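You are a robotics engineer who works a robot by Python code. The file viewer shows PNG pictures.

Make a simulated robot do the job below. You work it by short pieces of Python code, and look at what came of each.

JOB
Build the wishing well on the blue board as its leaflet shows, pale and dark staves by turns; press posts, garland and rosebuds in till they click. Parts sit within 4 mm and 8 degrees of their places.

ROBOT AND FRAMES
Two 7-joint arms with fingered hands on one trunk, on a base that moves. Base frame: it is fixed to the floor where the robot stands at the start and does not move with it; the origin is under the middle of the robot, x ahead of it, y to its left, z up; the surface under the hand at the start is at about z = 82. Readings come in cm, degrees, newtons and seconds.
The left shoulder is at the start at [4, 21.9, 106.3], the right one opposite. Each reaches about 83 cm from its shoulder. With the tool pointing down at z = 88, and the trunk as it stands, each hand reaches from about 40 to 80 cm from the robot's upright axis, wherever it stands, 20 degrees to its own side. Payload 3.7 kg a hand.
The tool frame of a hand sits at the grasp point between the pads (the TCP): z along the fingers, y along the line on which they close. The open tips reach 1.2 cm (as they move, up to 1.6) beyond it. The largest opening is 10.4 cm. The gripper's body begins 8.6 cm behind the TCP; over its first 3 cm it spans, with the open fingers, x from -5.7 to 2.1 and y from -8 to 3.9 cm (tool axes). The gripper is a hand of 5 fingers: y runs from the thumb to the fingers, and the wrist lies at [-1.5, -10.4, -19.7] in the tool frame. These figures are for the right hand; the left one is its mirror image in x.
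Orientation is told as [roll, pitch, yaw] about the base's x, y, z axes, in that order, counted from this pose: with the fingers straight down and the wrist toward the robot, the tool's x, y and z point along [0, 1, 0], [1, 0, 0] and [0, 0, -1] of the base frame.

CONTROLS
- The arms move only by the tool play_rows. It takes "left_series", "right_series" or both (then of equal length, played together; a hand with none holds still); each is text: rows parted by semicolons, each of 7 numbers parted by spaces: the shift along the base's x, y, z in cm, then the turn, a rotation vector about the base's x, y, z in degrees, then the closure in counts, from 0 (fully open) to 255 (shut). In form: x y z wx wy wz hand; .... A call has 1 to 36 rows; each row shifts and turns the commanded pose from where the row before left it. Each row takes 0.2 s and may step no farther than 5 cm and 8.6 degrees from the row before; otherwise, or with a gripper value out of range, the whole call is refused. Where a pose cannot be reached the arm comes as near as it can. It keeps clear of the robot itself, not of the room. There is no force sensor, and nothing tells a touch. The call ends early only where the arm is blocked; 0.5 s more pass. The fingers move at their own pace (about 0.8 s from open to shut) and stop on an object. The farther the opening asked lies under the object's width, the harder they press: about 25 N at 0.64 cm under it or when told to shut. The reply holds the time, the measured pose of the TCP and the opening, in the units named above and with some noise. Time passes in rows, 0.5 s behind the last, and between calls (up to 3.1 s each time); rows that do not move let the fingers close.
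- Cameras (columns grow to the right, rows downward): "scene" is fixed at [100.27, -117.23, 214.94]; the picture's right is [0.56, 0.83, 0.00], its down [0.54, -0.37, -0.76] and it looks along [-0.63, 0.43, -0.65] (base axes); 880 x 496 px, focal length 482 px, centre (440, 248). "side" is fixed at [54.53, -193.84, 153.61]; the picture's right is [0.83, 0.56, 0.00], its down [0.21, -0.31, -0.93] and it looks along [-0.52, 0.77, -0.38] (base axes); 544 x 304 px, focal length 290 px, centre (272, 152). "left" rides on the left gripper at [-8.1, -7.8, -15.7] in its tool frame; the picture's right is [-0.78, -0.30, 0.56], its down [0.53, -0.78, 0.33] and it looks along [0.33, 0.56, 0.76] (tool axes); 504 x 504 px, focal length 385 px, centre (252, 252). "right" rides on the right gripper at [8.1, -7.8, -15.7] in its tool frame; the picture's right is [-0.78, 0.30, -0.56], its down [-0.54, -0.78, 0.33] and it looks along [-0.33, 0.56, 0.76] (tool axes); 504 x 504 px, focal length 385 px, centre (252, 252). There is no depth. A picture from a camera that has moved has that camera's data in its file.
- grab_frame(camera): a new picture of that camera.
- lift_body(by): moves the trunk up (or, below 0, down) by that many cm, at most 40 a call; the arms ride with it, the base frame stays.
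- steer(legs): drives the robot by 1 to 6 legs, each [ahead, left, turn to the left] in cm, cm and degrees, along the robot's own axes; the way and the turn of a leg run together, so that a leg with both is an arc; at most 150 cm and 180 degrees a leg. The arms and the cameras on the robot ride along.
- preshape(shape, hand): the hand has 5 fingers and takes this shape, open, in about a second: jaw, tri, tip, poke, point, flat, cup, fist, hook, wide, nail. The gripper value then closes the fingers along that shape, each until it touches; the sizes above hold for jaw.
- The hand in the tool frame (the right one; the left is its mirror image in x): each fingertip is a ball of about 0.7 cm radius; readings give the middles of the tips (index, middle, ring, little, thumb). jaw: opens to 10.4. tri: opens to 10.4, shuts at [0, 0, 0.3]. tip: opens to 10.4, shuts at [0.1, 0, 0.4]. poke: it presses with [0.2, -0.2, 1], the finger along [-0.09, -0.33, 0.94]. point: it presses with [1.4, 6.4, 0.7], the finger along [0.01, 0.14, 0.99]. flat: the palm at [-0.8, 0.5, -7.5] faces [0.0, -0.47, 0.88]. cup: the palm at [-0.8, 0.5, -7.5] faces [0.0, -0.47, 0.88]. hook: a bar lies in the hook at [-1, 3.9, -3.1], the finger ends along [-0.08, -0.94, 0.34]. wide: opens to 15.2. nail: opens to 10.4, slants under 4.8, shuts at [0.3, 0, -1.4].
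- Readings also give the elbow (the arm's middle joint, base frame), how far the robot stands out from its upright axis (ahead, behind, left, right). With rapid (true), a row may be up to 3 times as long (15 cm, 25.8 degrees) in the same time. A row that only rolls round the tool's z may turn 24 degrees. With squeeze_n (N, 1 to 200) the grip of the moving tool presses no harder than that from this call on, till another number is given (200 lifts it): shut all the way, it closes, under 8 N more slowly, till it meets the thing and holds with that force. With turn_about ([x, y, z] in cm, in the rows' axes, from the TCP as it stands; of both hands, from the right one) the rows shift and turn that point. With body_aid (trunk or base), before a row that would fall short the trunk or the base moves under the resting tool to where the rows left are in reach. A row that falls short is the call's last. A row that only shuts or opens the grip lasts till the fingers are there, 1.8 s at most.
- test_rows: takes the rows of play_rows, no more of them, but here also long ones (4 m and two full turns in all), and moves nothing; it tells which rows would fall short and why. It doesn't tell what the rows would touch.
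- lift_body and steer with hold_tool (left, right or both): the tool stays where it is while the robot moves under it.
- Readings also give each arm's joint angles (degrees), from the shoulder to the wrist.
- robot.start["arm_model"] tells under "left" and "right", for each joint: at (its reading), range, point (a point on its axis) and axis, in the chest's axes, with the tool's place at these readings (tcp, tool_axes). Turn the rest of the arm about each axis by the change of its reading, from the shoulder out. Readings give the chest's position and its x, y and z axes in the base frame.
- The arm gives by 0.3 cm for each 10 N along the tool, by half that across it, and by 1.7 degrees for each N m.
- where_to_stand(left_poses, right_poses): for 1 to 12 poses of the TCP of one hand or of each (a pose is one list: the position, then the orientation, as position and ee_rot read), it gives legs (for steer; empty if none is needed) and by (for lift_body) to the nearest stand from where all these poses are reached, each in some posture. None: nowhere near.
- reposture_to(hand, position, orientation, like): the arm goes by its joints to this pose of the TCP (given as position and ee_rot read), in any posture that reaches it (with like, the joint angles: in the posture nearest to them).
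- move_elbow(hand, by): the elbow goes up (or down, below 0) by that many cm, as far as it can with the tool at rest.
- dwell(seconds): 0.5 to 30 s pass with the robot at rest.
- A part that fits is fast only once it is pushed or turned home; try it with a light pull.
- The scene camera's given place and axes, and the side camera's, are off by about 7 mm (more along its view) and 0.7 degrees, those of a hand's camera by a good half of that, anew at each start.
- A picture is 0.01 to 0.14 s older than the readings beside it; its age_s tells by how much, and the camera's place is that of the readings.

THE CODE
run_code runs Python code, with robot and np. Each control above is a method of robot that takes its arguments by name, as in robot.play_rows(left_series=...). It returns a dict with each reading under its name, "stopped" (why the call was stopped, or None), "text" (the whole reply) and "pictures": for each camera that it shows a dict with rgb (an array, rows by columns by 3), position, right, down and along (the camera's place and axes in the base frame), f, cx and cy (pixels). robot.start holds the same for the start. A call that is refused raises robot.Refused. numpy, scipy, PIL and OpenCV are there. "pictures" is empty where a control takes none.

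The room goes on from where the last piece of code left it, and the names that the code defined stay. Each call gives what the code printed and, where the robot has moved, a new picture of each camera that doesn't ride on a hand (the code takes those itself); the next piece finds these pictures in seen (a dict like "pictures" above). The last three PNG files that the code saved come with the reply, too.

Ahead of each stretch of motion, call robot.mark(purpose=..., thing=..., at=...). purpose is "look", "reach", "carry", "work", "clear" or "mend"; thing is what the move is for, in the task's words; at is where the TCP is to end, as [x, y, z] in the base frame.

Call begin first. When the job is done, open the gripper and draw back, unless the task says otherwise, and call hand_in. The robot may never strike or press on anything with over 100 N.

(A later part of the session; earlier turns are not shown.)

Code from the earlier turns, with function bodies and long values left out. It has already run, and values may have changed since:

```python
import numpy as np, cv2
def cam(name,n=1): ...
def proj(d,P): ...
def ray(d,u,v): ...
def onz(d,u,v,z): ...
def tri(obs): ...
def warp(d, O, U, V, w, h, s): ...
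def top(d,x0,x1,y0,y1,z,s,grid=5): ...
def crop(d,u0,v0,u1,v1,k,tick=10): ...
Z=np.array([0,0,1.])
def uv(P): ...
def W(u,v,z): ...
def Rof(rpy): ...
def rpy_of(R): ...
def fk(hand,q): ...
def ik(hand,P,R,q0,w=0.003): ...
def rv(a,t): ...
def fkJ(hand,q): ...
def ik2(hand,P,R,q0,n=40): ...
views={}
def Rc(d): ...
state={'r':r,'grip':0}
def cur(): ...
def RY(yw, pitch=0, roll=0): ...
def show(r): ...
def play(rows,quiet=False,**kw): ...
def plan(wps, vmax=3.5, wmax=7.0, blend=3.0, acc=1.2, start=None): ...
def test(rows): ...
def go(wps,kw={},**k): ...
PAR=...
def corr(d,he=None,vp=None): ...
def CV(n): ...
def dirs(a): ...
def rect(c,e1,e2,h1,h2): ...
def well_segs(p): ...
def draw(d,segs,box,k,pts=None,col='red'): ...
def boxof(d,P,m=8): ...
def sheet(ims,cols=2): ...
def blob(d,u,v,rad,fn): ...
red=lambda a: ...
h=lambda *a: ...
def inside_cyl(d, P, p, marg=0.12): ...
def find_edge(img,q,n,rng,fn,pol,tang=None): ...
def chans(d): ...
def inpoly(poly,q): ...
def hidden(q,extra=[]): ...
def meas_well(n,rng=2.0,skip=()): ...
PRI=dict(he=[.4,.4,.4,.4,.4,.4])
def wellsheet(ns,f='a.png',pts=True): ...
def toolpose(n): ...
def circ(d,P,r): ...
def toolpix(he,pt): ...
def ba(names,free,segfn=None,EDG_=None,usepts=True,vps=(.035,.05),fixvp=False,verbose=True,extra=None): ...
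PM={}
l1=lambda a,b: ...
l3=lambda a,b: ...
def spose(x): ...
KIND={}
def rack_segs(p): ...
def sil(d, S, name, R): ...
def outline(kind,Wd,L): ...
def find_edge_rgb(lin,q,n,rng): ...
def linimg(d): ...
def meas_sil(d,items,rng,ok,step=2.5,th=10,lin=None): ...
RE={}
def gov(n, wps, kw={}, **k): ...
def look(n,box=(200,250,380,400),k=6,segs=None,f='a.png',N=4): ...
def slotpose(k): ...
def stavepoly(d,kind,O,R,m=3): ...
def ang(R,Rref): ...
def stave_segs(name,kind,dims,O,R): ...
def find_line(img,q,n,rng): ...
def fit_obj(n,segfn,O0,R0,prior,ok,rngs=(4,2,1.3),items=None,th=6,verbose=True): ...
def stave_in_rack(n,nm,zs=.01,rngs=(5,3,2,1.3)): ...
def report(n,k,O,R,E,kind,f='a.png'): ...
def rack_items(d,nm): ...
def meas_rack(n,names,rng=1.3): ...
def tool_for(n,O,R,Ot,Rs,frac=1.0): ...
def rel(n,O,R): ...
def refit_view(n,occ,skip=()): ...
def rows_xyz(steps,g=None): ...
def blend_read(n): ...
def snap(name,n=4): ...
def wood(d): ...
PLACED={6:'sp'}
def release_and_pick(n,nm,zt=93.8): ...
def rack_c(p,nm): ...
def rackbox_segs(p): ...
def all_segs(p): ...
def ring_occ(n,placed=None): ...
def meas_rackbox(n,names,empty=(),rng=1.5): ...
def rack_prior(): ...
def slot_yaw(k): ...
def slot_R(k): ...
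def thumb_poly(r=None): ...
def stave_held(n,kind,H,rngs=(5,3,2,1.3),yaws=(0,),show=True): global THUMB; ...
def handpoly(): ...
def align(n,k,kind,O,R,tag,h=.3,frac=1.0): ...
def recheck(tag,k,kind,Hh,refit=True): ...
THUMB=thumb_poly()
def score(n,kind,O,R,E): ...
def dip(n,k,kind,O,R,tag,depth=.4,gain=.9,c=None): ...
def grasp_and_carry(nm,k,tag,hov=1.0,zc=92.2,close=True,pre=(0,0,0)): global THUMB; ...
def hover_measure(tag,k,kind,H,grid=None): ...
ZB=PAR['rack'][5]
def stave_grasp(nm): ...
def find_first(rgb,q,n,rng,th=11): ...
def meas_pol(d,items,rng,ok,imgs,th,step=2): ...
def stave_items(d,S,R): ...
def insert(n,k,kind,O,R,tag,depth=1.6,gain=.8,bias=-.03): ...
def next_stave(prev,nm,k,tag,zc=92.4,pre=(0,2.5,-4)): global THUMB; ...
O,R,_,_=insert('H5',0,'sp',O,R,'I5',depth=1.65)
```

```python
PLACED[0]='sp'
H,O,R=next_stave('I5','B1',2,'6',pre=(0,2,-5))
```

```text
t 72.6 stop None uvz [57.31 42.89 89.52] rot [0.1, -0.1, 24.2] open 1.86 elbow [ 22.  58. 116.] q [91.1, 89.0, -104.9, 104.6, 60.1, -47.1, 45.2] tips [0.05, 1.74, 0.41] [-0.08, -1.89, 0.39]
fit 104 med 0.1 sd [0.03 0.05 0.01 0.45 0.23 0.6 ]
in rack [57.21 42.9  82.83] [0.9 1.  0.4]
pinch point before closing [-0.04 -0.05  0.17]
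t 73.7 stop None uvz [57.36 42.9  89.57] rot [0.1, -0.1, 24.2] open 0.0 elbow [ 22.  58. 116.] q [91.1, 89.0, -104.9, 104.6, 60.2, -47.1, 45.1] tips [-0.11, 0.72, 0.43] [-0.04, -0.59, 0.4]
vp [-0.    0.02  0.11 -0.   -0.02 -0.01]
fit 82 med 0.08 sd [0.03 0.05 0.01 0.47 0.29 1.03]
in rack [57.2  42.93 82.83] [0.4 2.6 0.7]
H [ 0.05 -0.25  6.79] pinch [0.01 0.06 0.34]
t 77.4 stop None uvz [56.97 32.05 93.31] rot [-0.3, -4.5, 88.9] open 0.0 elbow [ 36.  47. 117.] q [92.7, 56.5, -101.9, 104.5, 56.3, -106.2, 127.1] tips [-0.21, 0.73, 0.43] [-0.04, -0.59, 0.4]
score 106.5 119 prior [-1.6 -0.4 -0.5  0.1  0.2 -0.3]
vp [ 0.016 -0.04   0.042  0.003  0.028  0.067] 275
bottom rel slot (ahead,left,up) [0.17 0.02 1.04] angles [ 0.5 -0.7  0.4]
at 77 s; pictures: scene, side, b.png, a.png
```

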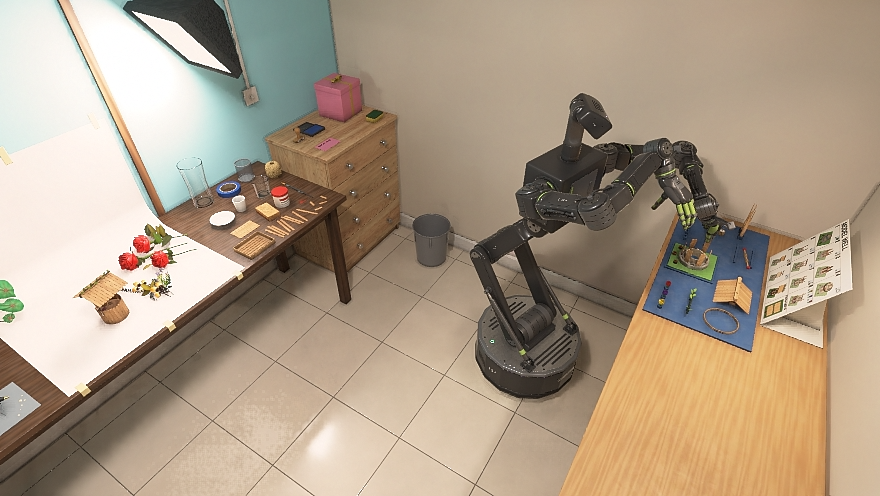

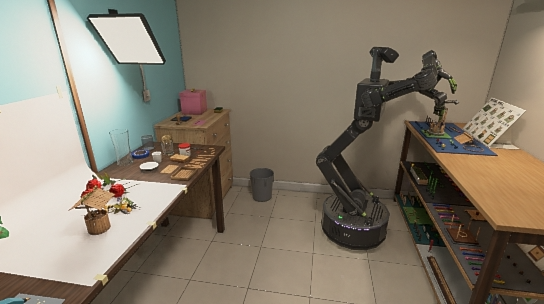

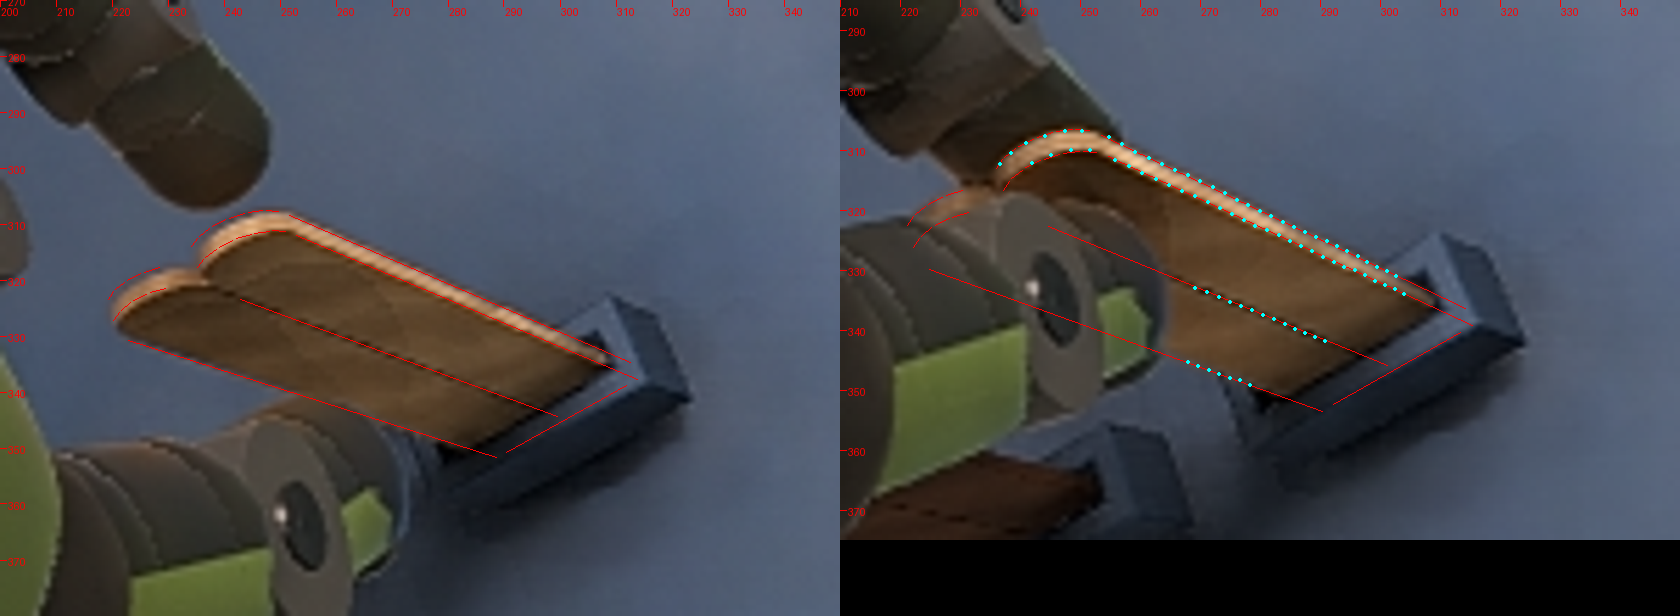

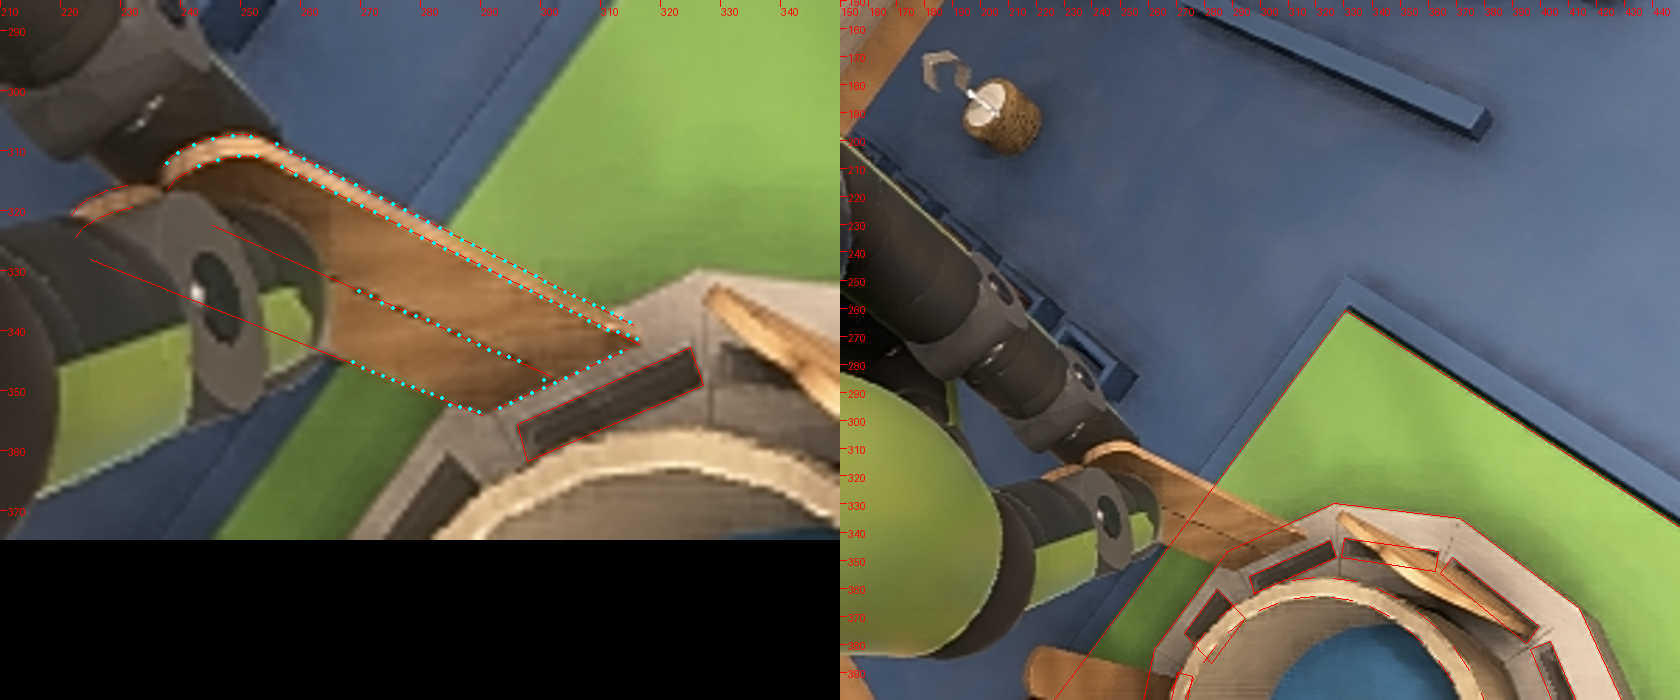

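```python
O,R,_,_=insert('H6',2,'sp',O,R,'I6',depth=1.65,gain=.9,bias=-.02)
crop(views['H6'],0,0,504,504,2,50).save('b.png')
```

```text
t 79.4 stop None uvz [56.91 31.99 90.58] rot [-0.3, -4.5, 88.8] open 0.0 elbow [ 36.  47. 117.] q [91.4, 55.6, -104.9, 103.9, 55.4, -103.2, 129.5] tips [-0.21, 0.73, 0.43] [-0.04, -0.59, 0.4]
vp [-0.037 -0.032  0.073  0.01   0.014  0.003] 257
as held before: bottom rel slot (ahead,left,up) [ 0.03  0.08 -1.65] angles [ 0.5 -0.5  0.5]
at 79 s; pictures: scene, side, a.png, b.png
```

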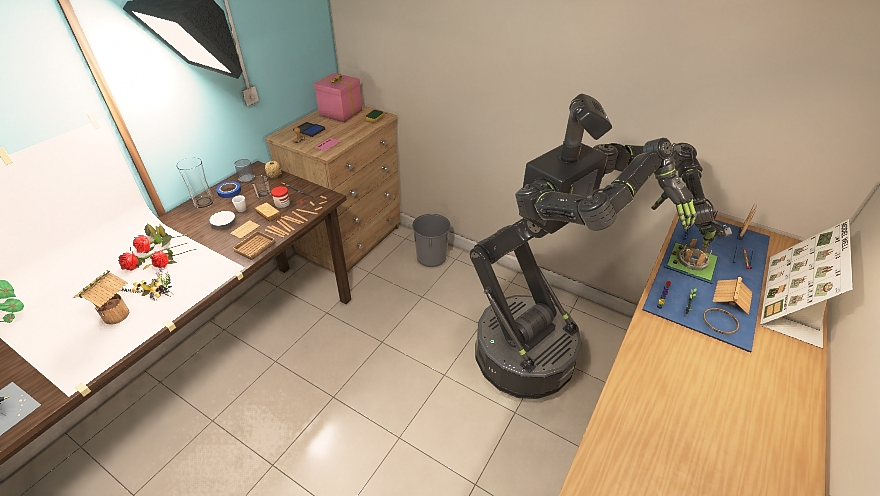

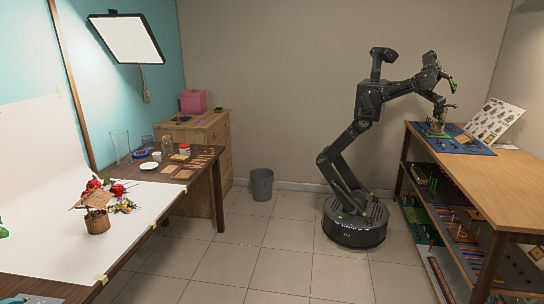

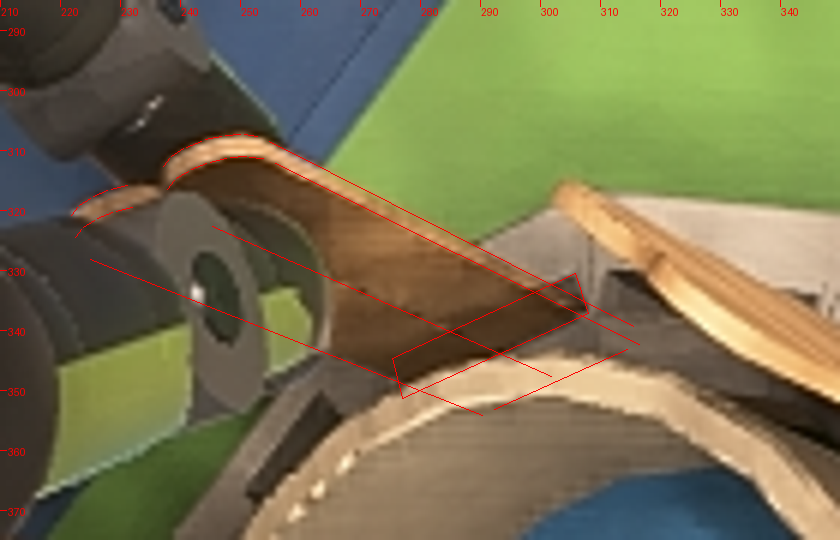

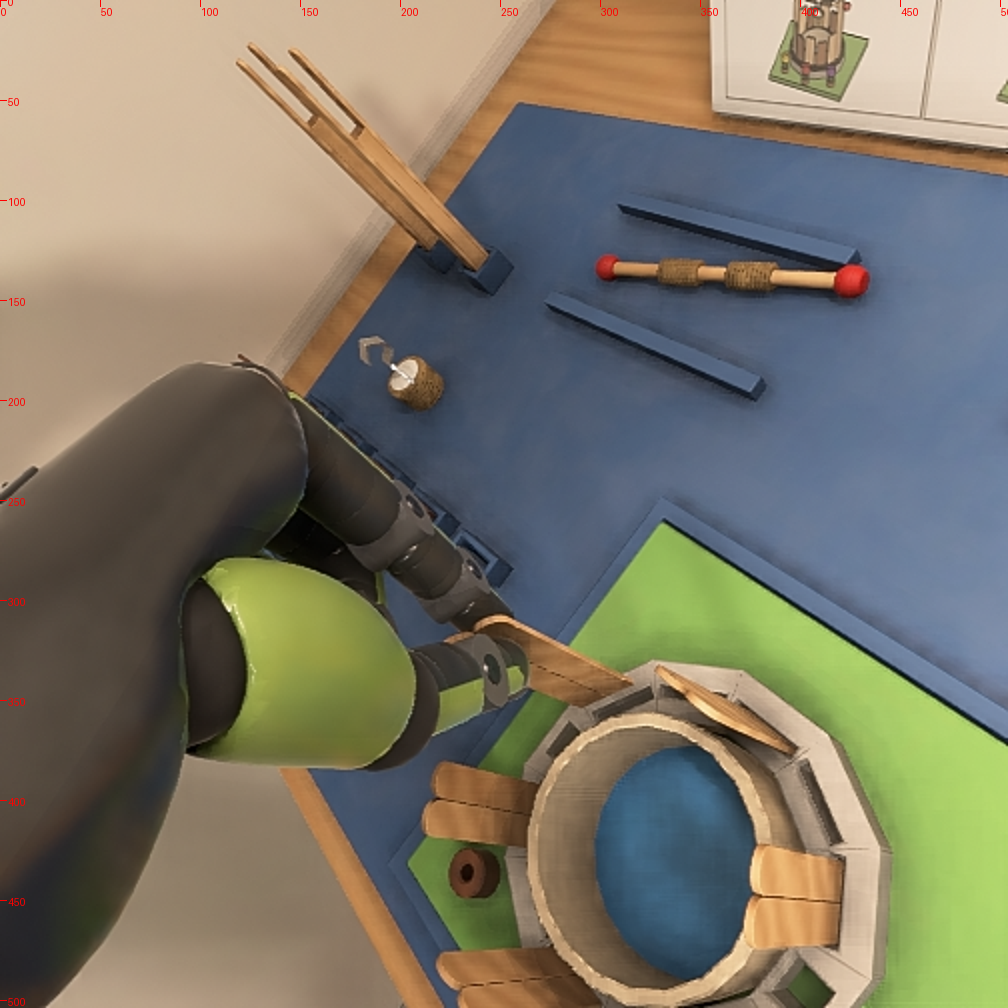

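```python
PLACED[2]='sp'
def meas_rack(n,names,rng=1.3):
    d=CV(n);imgs=chans(d);imgs['wood']=wood(d);RE[n]=[]
    for nm in names: RE[n]+=meas_pol(d,rack_items(d,nm),rng,lambda P,q:P[2]>ZB+1.6 and 3<q.min() and q.max()<501 and (n in('L1','L2') or not inpoly([(0,225),(95,170),(145,172),(215,225),(262,295),(275,345),(258,365),(100,400),(0,504)],q)),imgs,4)
visd={'L1':['B2','B3','B4'],'L2':['B2','B3','B4','B5'],'G2':['B2'],'G3c':['B2','B3'],'G4c':['B2','B3','B4'],'G5c':['B2','B3','B4','B5']}
PM['sd']=np.array([1.95,.208,7.0]);PRI['sd']=np.array([.01,.005,1])
for nm in KIND: PRI[nm]=np.array([.1,.1,.3,1.5,1.5])
for rng in (2,1.3):
    for n in visd: meas_rack(n,visd[n],rng)
    ba(list(visd),['sd','B2','B3','B4','B5'],rack_segs,RE,usepts=False,fixvp=True,verbose=rng<1.5)
d=CV('G5c');draw(d,[it[1:3] for nm in ('B2','B3','B4','B5') for it in rack_items(d,nm)],(150,0,450,260),4.5).save('a.png')
```

```text
sd [1.964 0.213 6.66 ] +- [0.005 0.004 0.014]
B2 [57.211 47.17  -0.074  1.67   0.404] +- [0.028 0.01  0.128 0.323 0.572]
B3 [5.7233e+01 5.1479e+01 3.0000e-02 1.1740e+00 5.1800e-01] +- [0.039 0.014 0.169 0.396 0.654]
B4 [57.165 55.774 -0.074  1.637 -0.124] +- [0.05  0.02  0.211 0.466 0.686]
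B5 [ 5.7157e+01  6.0061e+01  2.0000e-03  1.5030e+00 -3.0800e-01] +- [0.062 0.028 0.253 0.543 0.874]
L1 [-0.044  0.035 -0.018 -0.003  0.011  0.016] 166 0.12 {}
L2 [ 0.062 -0.021  0.006 -0.012 -0.015  0.008] 184 0.14 {}
G2 [ 0.033 -0.07   0.051 -0.007 -0.001 -0.02 ] 90 0.26 {}
G3c [ 0.012  0.006  0.013 -0.002 -0.011  0.022] 185 0.2 {}
G4c [ 0.04  -0.034  0.003 -0.001 -0.002  0.009] 285 0.11 {}
G5c [-0.032 -0.03   0.029 -0.003 -0.002  0.007] 415 0.16 {}
at 79 s; pictures: a.png
```

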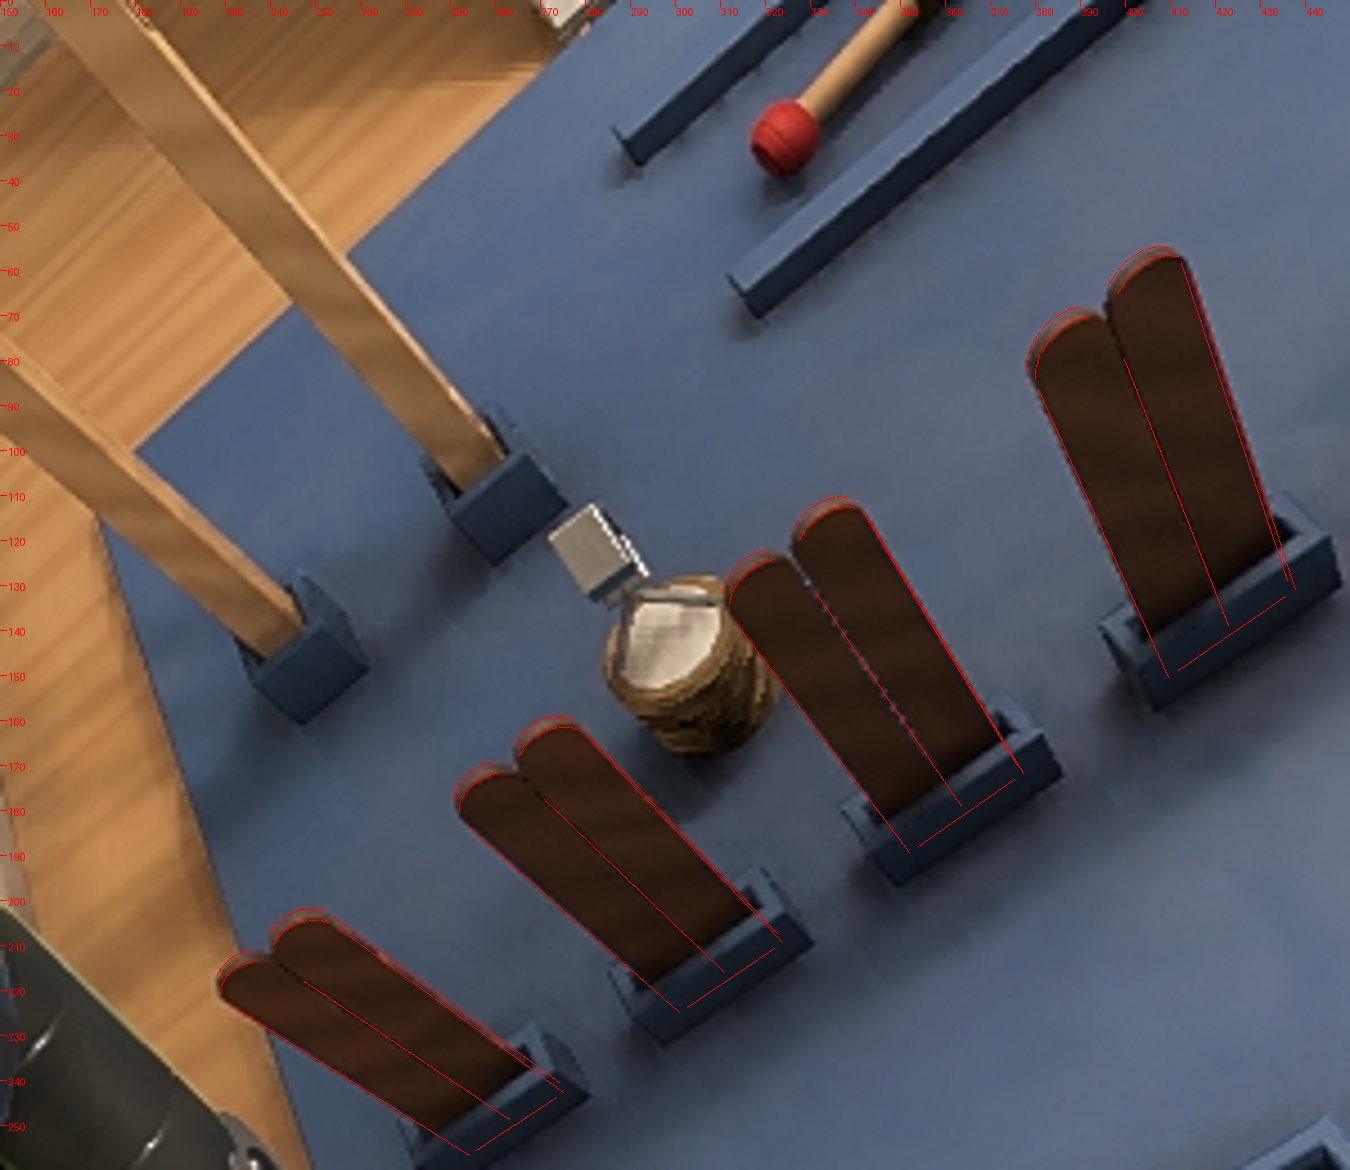

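```python
ims=[]
for n in ('H2','H2e'):
    d=CV(n);S=rack_segs(PAR);ss=[v for k,v in S.items() if k[0] in('B1','B2')];b=boxof(d,[v for k,v in S.items() if k[0]=='B1'],10);ims.append(draw(d,ss,b,8))
sheet(ims).save('a.png');print(PAR['B1'],PAR['sp'])
```

```text
[57.23504604 42.89234817  0.23294895  1.26059854  0.26843996] [1.94877401 0.20791    7.46259112]
at 79 s; pictures: a.png
```

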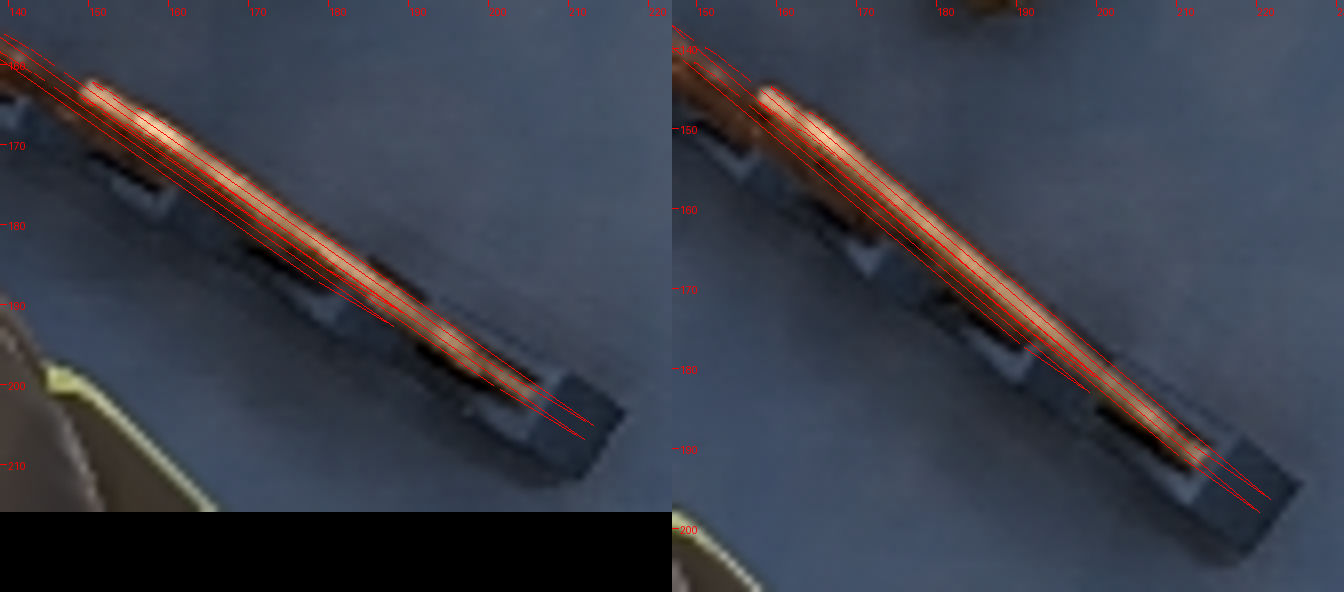

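```python
def upright_segs(placed=None):
    out=[]
    for k,kind in (placed or PLACED).items():
        c,e,t=slotpose(k);S=stave_segs('s',kind,PAR[kind],c-1.72*Z,np.stack([e,t,Z],1));out+=[v for kk,v in S.items() if kk[0]=='s' and kk[1]!=2]
    return out
H,O,R=next_stave('I6','B2',5,'7',pre=(0,2,-4.5))
draw(CV('H7'),upright_segs(),(200,160,400,380),5).save('c.png')
```

```text
t 84.3 stop None uvz [57.46 47.18 88.9 ] rot [0.0, 0.1, 24.1] open 2.39 elbow [ 20.  58. 116.] q [90.2, 91.9, -104.8, 99.5, 66.4, -43.0, 35.3] tips [0.05, 1.81, 0.41] [-0.05, -1.89, 0.27]
fit 88 med 0.08 sd [0.03 0.05 0.01 0.51 0.26 0.64]
in rack [57.23 47.16 82.83] [-0.2  2.1 -0. ]
pinch point before closing [ 0.05 -0.03  0.39]
t 85.8 stop None uvz [57.48 47.15 88.93] rot [0.0, 0.0, 24.1] open 0.01 elbow [ 20.  58. 116.] q [90.2, 91.9, -104.8, 99.5, 66.4, -43.1, 35.3] tips [-0.26, 0.4, 0.39] [-0.09, -0.85, 0.3]
vp [-0.07 -0.04  0.   -0.   -0.    0.01]
fit 58 med 0.11 sd [0.03 0.06 0.01 0.61 0.33 1.27]
in rack [57.21 47.17 82.83] [ 0.  -0.6 -1.2]
H [ 0.09 -0.19  6.08] pinch [ 0.08 -0.26  0.42]
t 88.9 stop None uvz [50.84 30.19 92.56] rot [-0.2, -1.4, -0.4] open 0.01 elbow [ 22.  57. 116.] q [85.6, 88.5, -95.0, 123.8, 62.6, -49.2, 37.0] tips [-0.17, 0.26, 0.43] [-0.09, -0.85, 0.3]
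score 38.7 50 prior [-1.2  0.2 -0.2  0.1  0.7 -0.4]
vp [ 0.023 -0.03  -0.002 -0.016  0.003  0.004] 218
bottom rel slot (ahead,left,up) [-0.23 -0.01  1.  ] angles [ 0.4  1.4 -2.2]
at 89 s; pictures: scene, side, b.png, a.png, c.png
```

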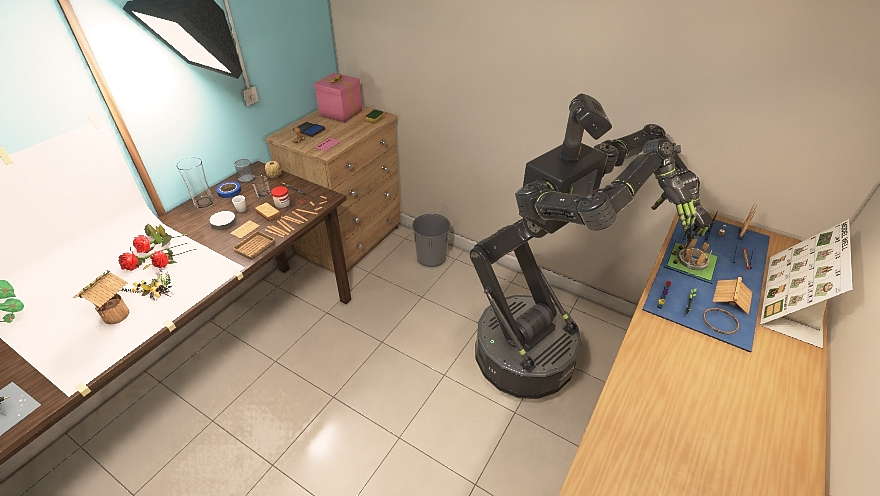

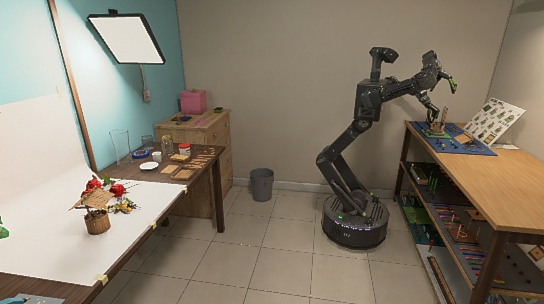

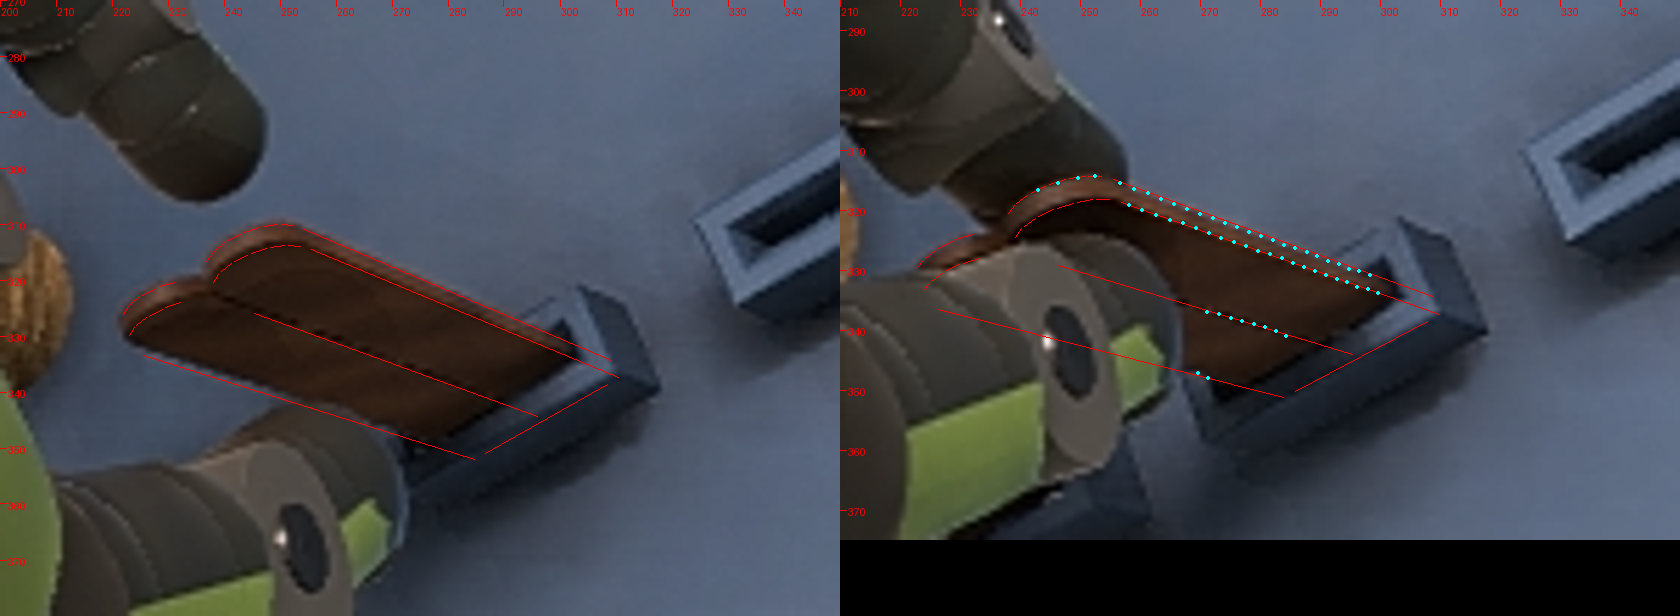

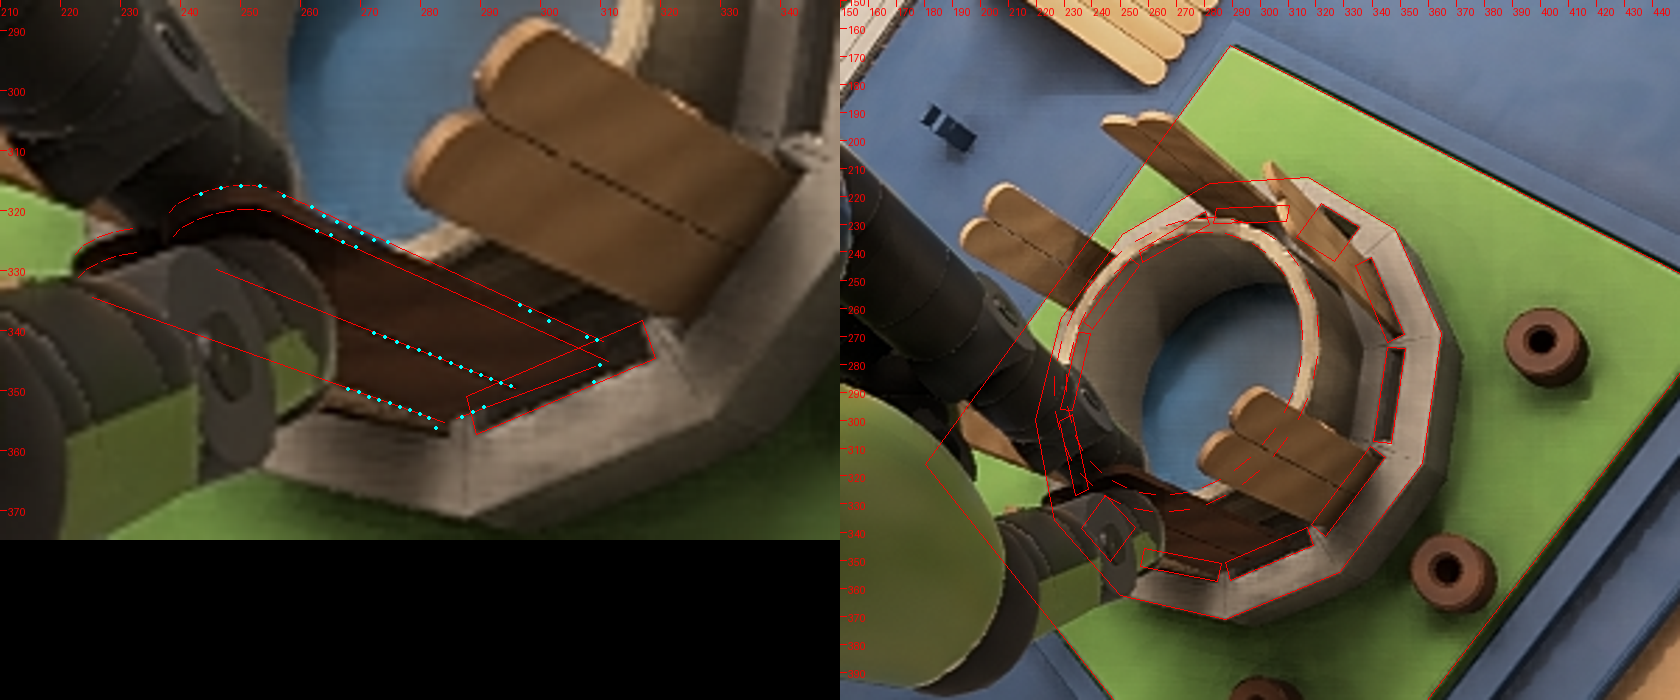

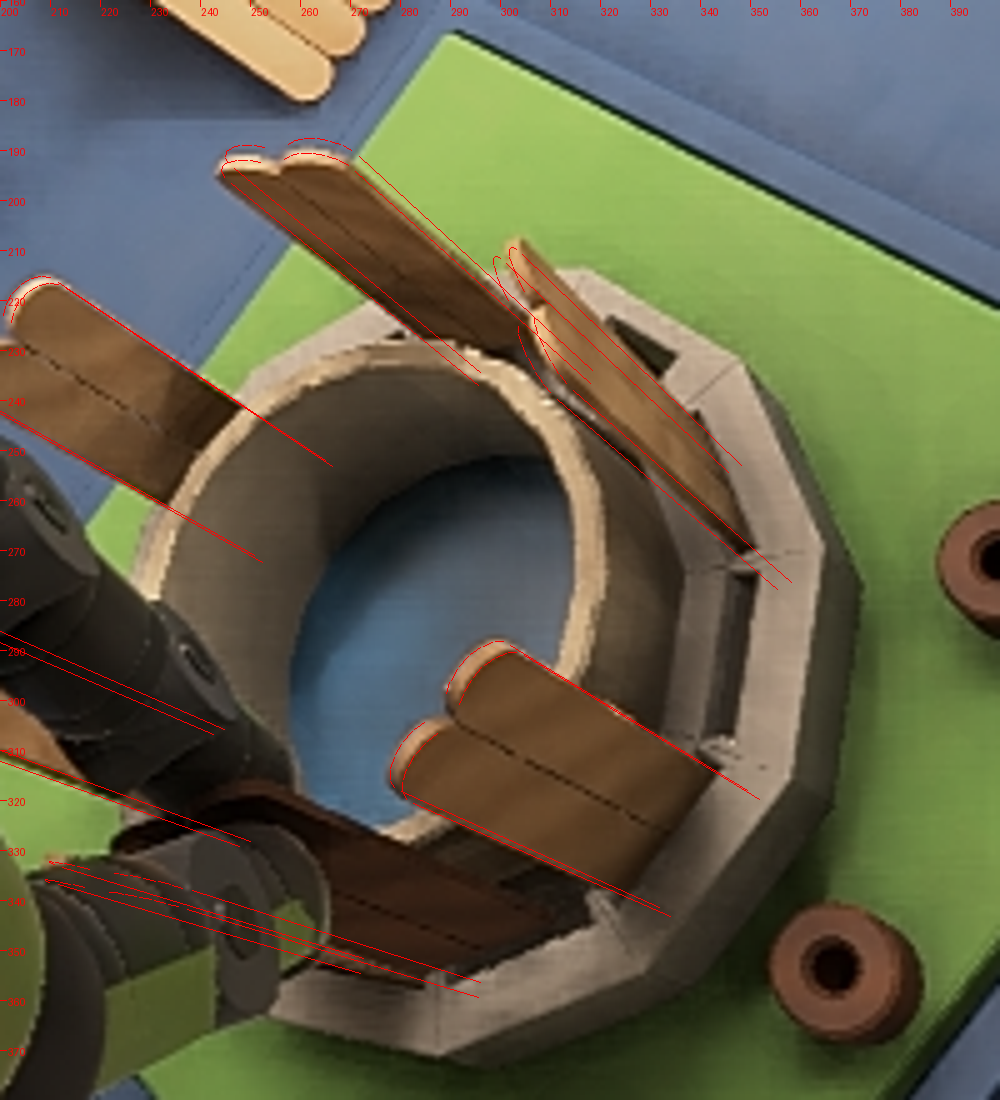

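```python
def boost(n,N=24,g=3.0):
    a=np.mean([robot.grab_frame(camera='left')['pictures']['left']['rgb'].astype(float) for _ in range(N)],0)
    views[n]['rgb0']=views[n]['rgb'];views[n]['rgb']=np.clip(a*g,0,255).round().astype(np.uint8)
def unboost(n): views[n]['rgb']=views[n].pop('rgb0')
boost('H7')
O,R,E=stave_held('H7','sd',H,yaws=[(y,p) for y in (-10,-3,4) for p in (-3,0,3,6)]);report('H7',5,O,R,E,'sd',f=None)
sheet([state['im2'],crop(views['H7'],255,315,335,365,10.5)]).save('a.png');unboost('H7')
```

```text
score 46.2 76 prior [-1.3  0.4 -0.2  0.1  0.6 -0.3]
bottom rel slot (ahead,left,up) [-0.2 -0.   1. ] angles [ 0.4  1.  -0.6]
at 89 s; pictures: a.png
```

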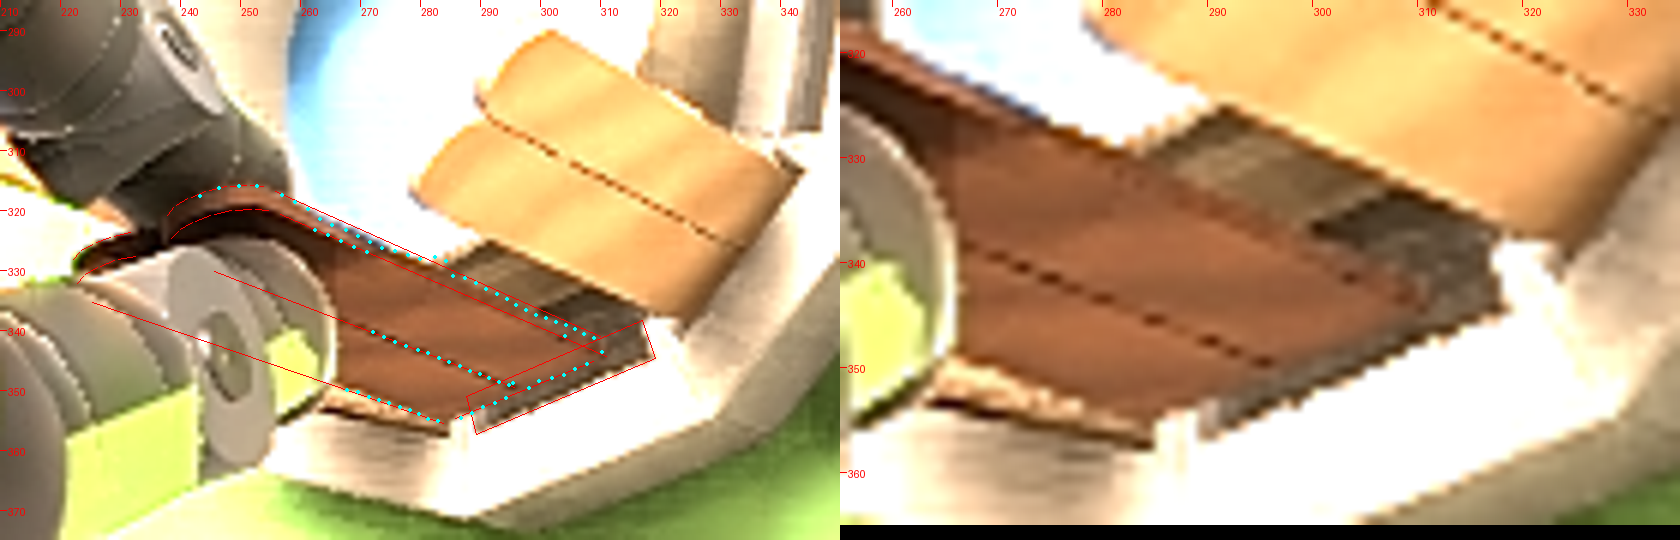

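```python
O,R,_,_=insert('H7',5,'sd',O,R,'I7',depth=1.6,gain=.9,bias=-.03)
```

```text
t 90.7 stop None uvz [51.01 30.25 89.93] rot [-0.1, -1.4, -0.3] open 0.01 elbow [ 22.  57. 116.] q [82.3, 87.2, -96.9, 122.3, 57.8, -45.4, 39.9] tips [-0.17, 0.26, 0.43] [-0.09, -0.85, 0.3]
vp [-0.017 -0.053  0.038 -0.037  0.013 -0.011] 191
as held before: bottom rel slot (ahead,left,up) [ 0.02  0.05 -1.62] angles [ 0.5  0.9 -0.5]
at 91 s; pictures: scene, side, a.png
```

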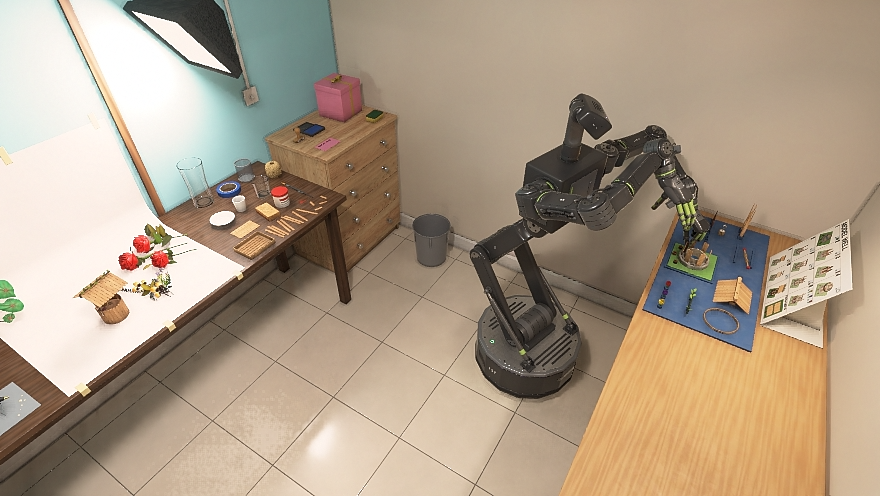

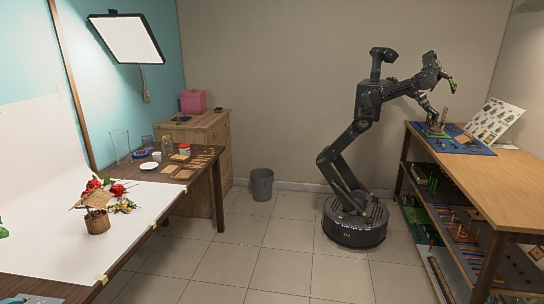

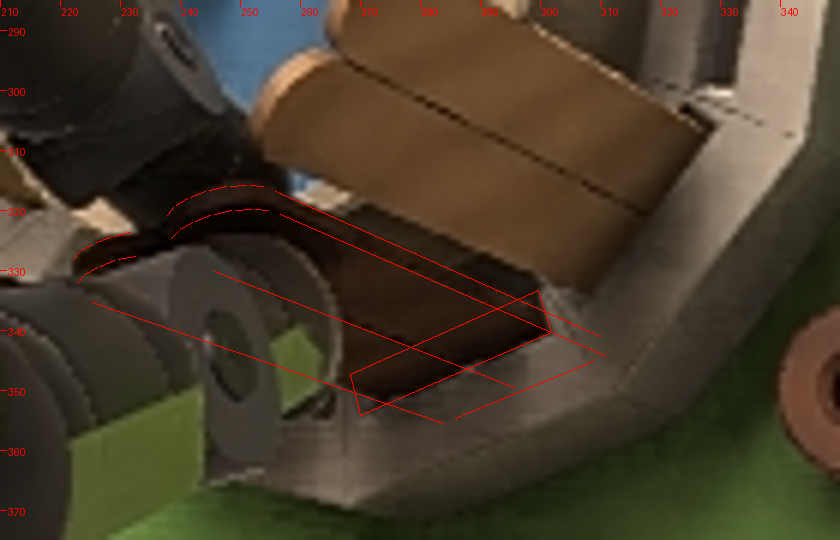

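```python
PLACED[5]='sd'
def hover_measure(tag,k,kind,H,grid=None):
    n='H'+tag;snap(n)
    if kind=='sd': boost(n,16,2.3)
    O,R,E=stave_held(n,kind,H,yaws=grid or [(y,p) for y in (-10,-3,4) for p in (-3,0,3,6)]);Hh=rel(n,O,R)
    if kind=='sd': bi=views[n]['rgb'];unboost(n)
    refit_view(n,ring_occ(n)+[stavepoly(CV(n),kind,O,R),handpoly()]);Pt,Rt=toolpose(n);O,R=Pt+Rt@Hh[0],Rt@Hh[1];d=CV(n)
    if kind=='sd': keep=views[n]['rgb'];views[n]['rgb']=bi
    report(n,k,O,R,E,kind,f=None)
    if kind=='sd': views[n]['rgb']=keep
    sheet([state['im2'],draw(d,well_segs(PAR).values(),(170,170,470,440),2.8)]).save('a.png');return O,R
_rp=release_and_pick
def release_and_pick(n,nm,zt=94): _rp(n,nm,zt=94.5)
H,O,R=next_stave('I7','B3',7,'8',pre=(0,2.5,-5))
```

```text
t 95.1 stop None uvz [57.38 51.5  88.67] rot [0.0, 0.1, 23.9] open 2.0 elbow [ 19.  58. 117.] q [76.9, 93.9, -92.6, 93.2, 75.5, -39.1, 23.7] tips [-0.12, 1.7, 0.51] [-0.01, -1.96, 0.35]
fit 94 med 0.14 sd [0.03 0.05 0.01 0.51 0.27 0.58]
in rack [57.22 51.49 82.83] [ 0.3  1.6 -0.1]
pinch point before closing [-0.06 -0.08  0.24]
t 96.2 stop None uvz [57.29 51.57 88.7 ] rot [0.0, 0.1, 23.9] open 0.0 elbow [ 19.  58. 117.] q [76.9, 93.9, -92.6, 93.2, 75.5, -39.1, 23.7] tips [-0.12, 0.33, 0.4] [0.0, -0.94, 0.36]
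vp [ 0.03 -0.03  0.02 -0.   -0.    0.01]
fit 65 med 0.16 sd [0.03 0.05 0.01 0.53 0.34 1.27]
in rack [57.21 51.5  82.83] [ 0.3  0.2 -0.9]
H [ 0.   -0.23  5.96] pinch [-0.04 -0.21  0.3 ]
t 99.6 stop None uvz [50.82 25.93 92.37] rot [-0.2, -2.6, 59.8] open 0.0 elbow [ 34.  49. 115.] q [83.2, 61.4, -92.3, 125.9, 46.6, -102.7, 114.4] tips [-0.12, 0.33, 0.4] [0.0, -0.94, 0.36]
score 70.7 97 prior [-0.1 -0.1 -0.1 -0.1  0.2 -0.3]
vp [ 0.006  0.048  0.03   0.014 -0.033 -0.005] 224
bottom rel slot (ahead,left,up) [0.22 0.05 0.96] angles [-0.3 -1.4  1.1]
at 100 s; pictures: scene, side, b.png, a.png
```

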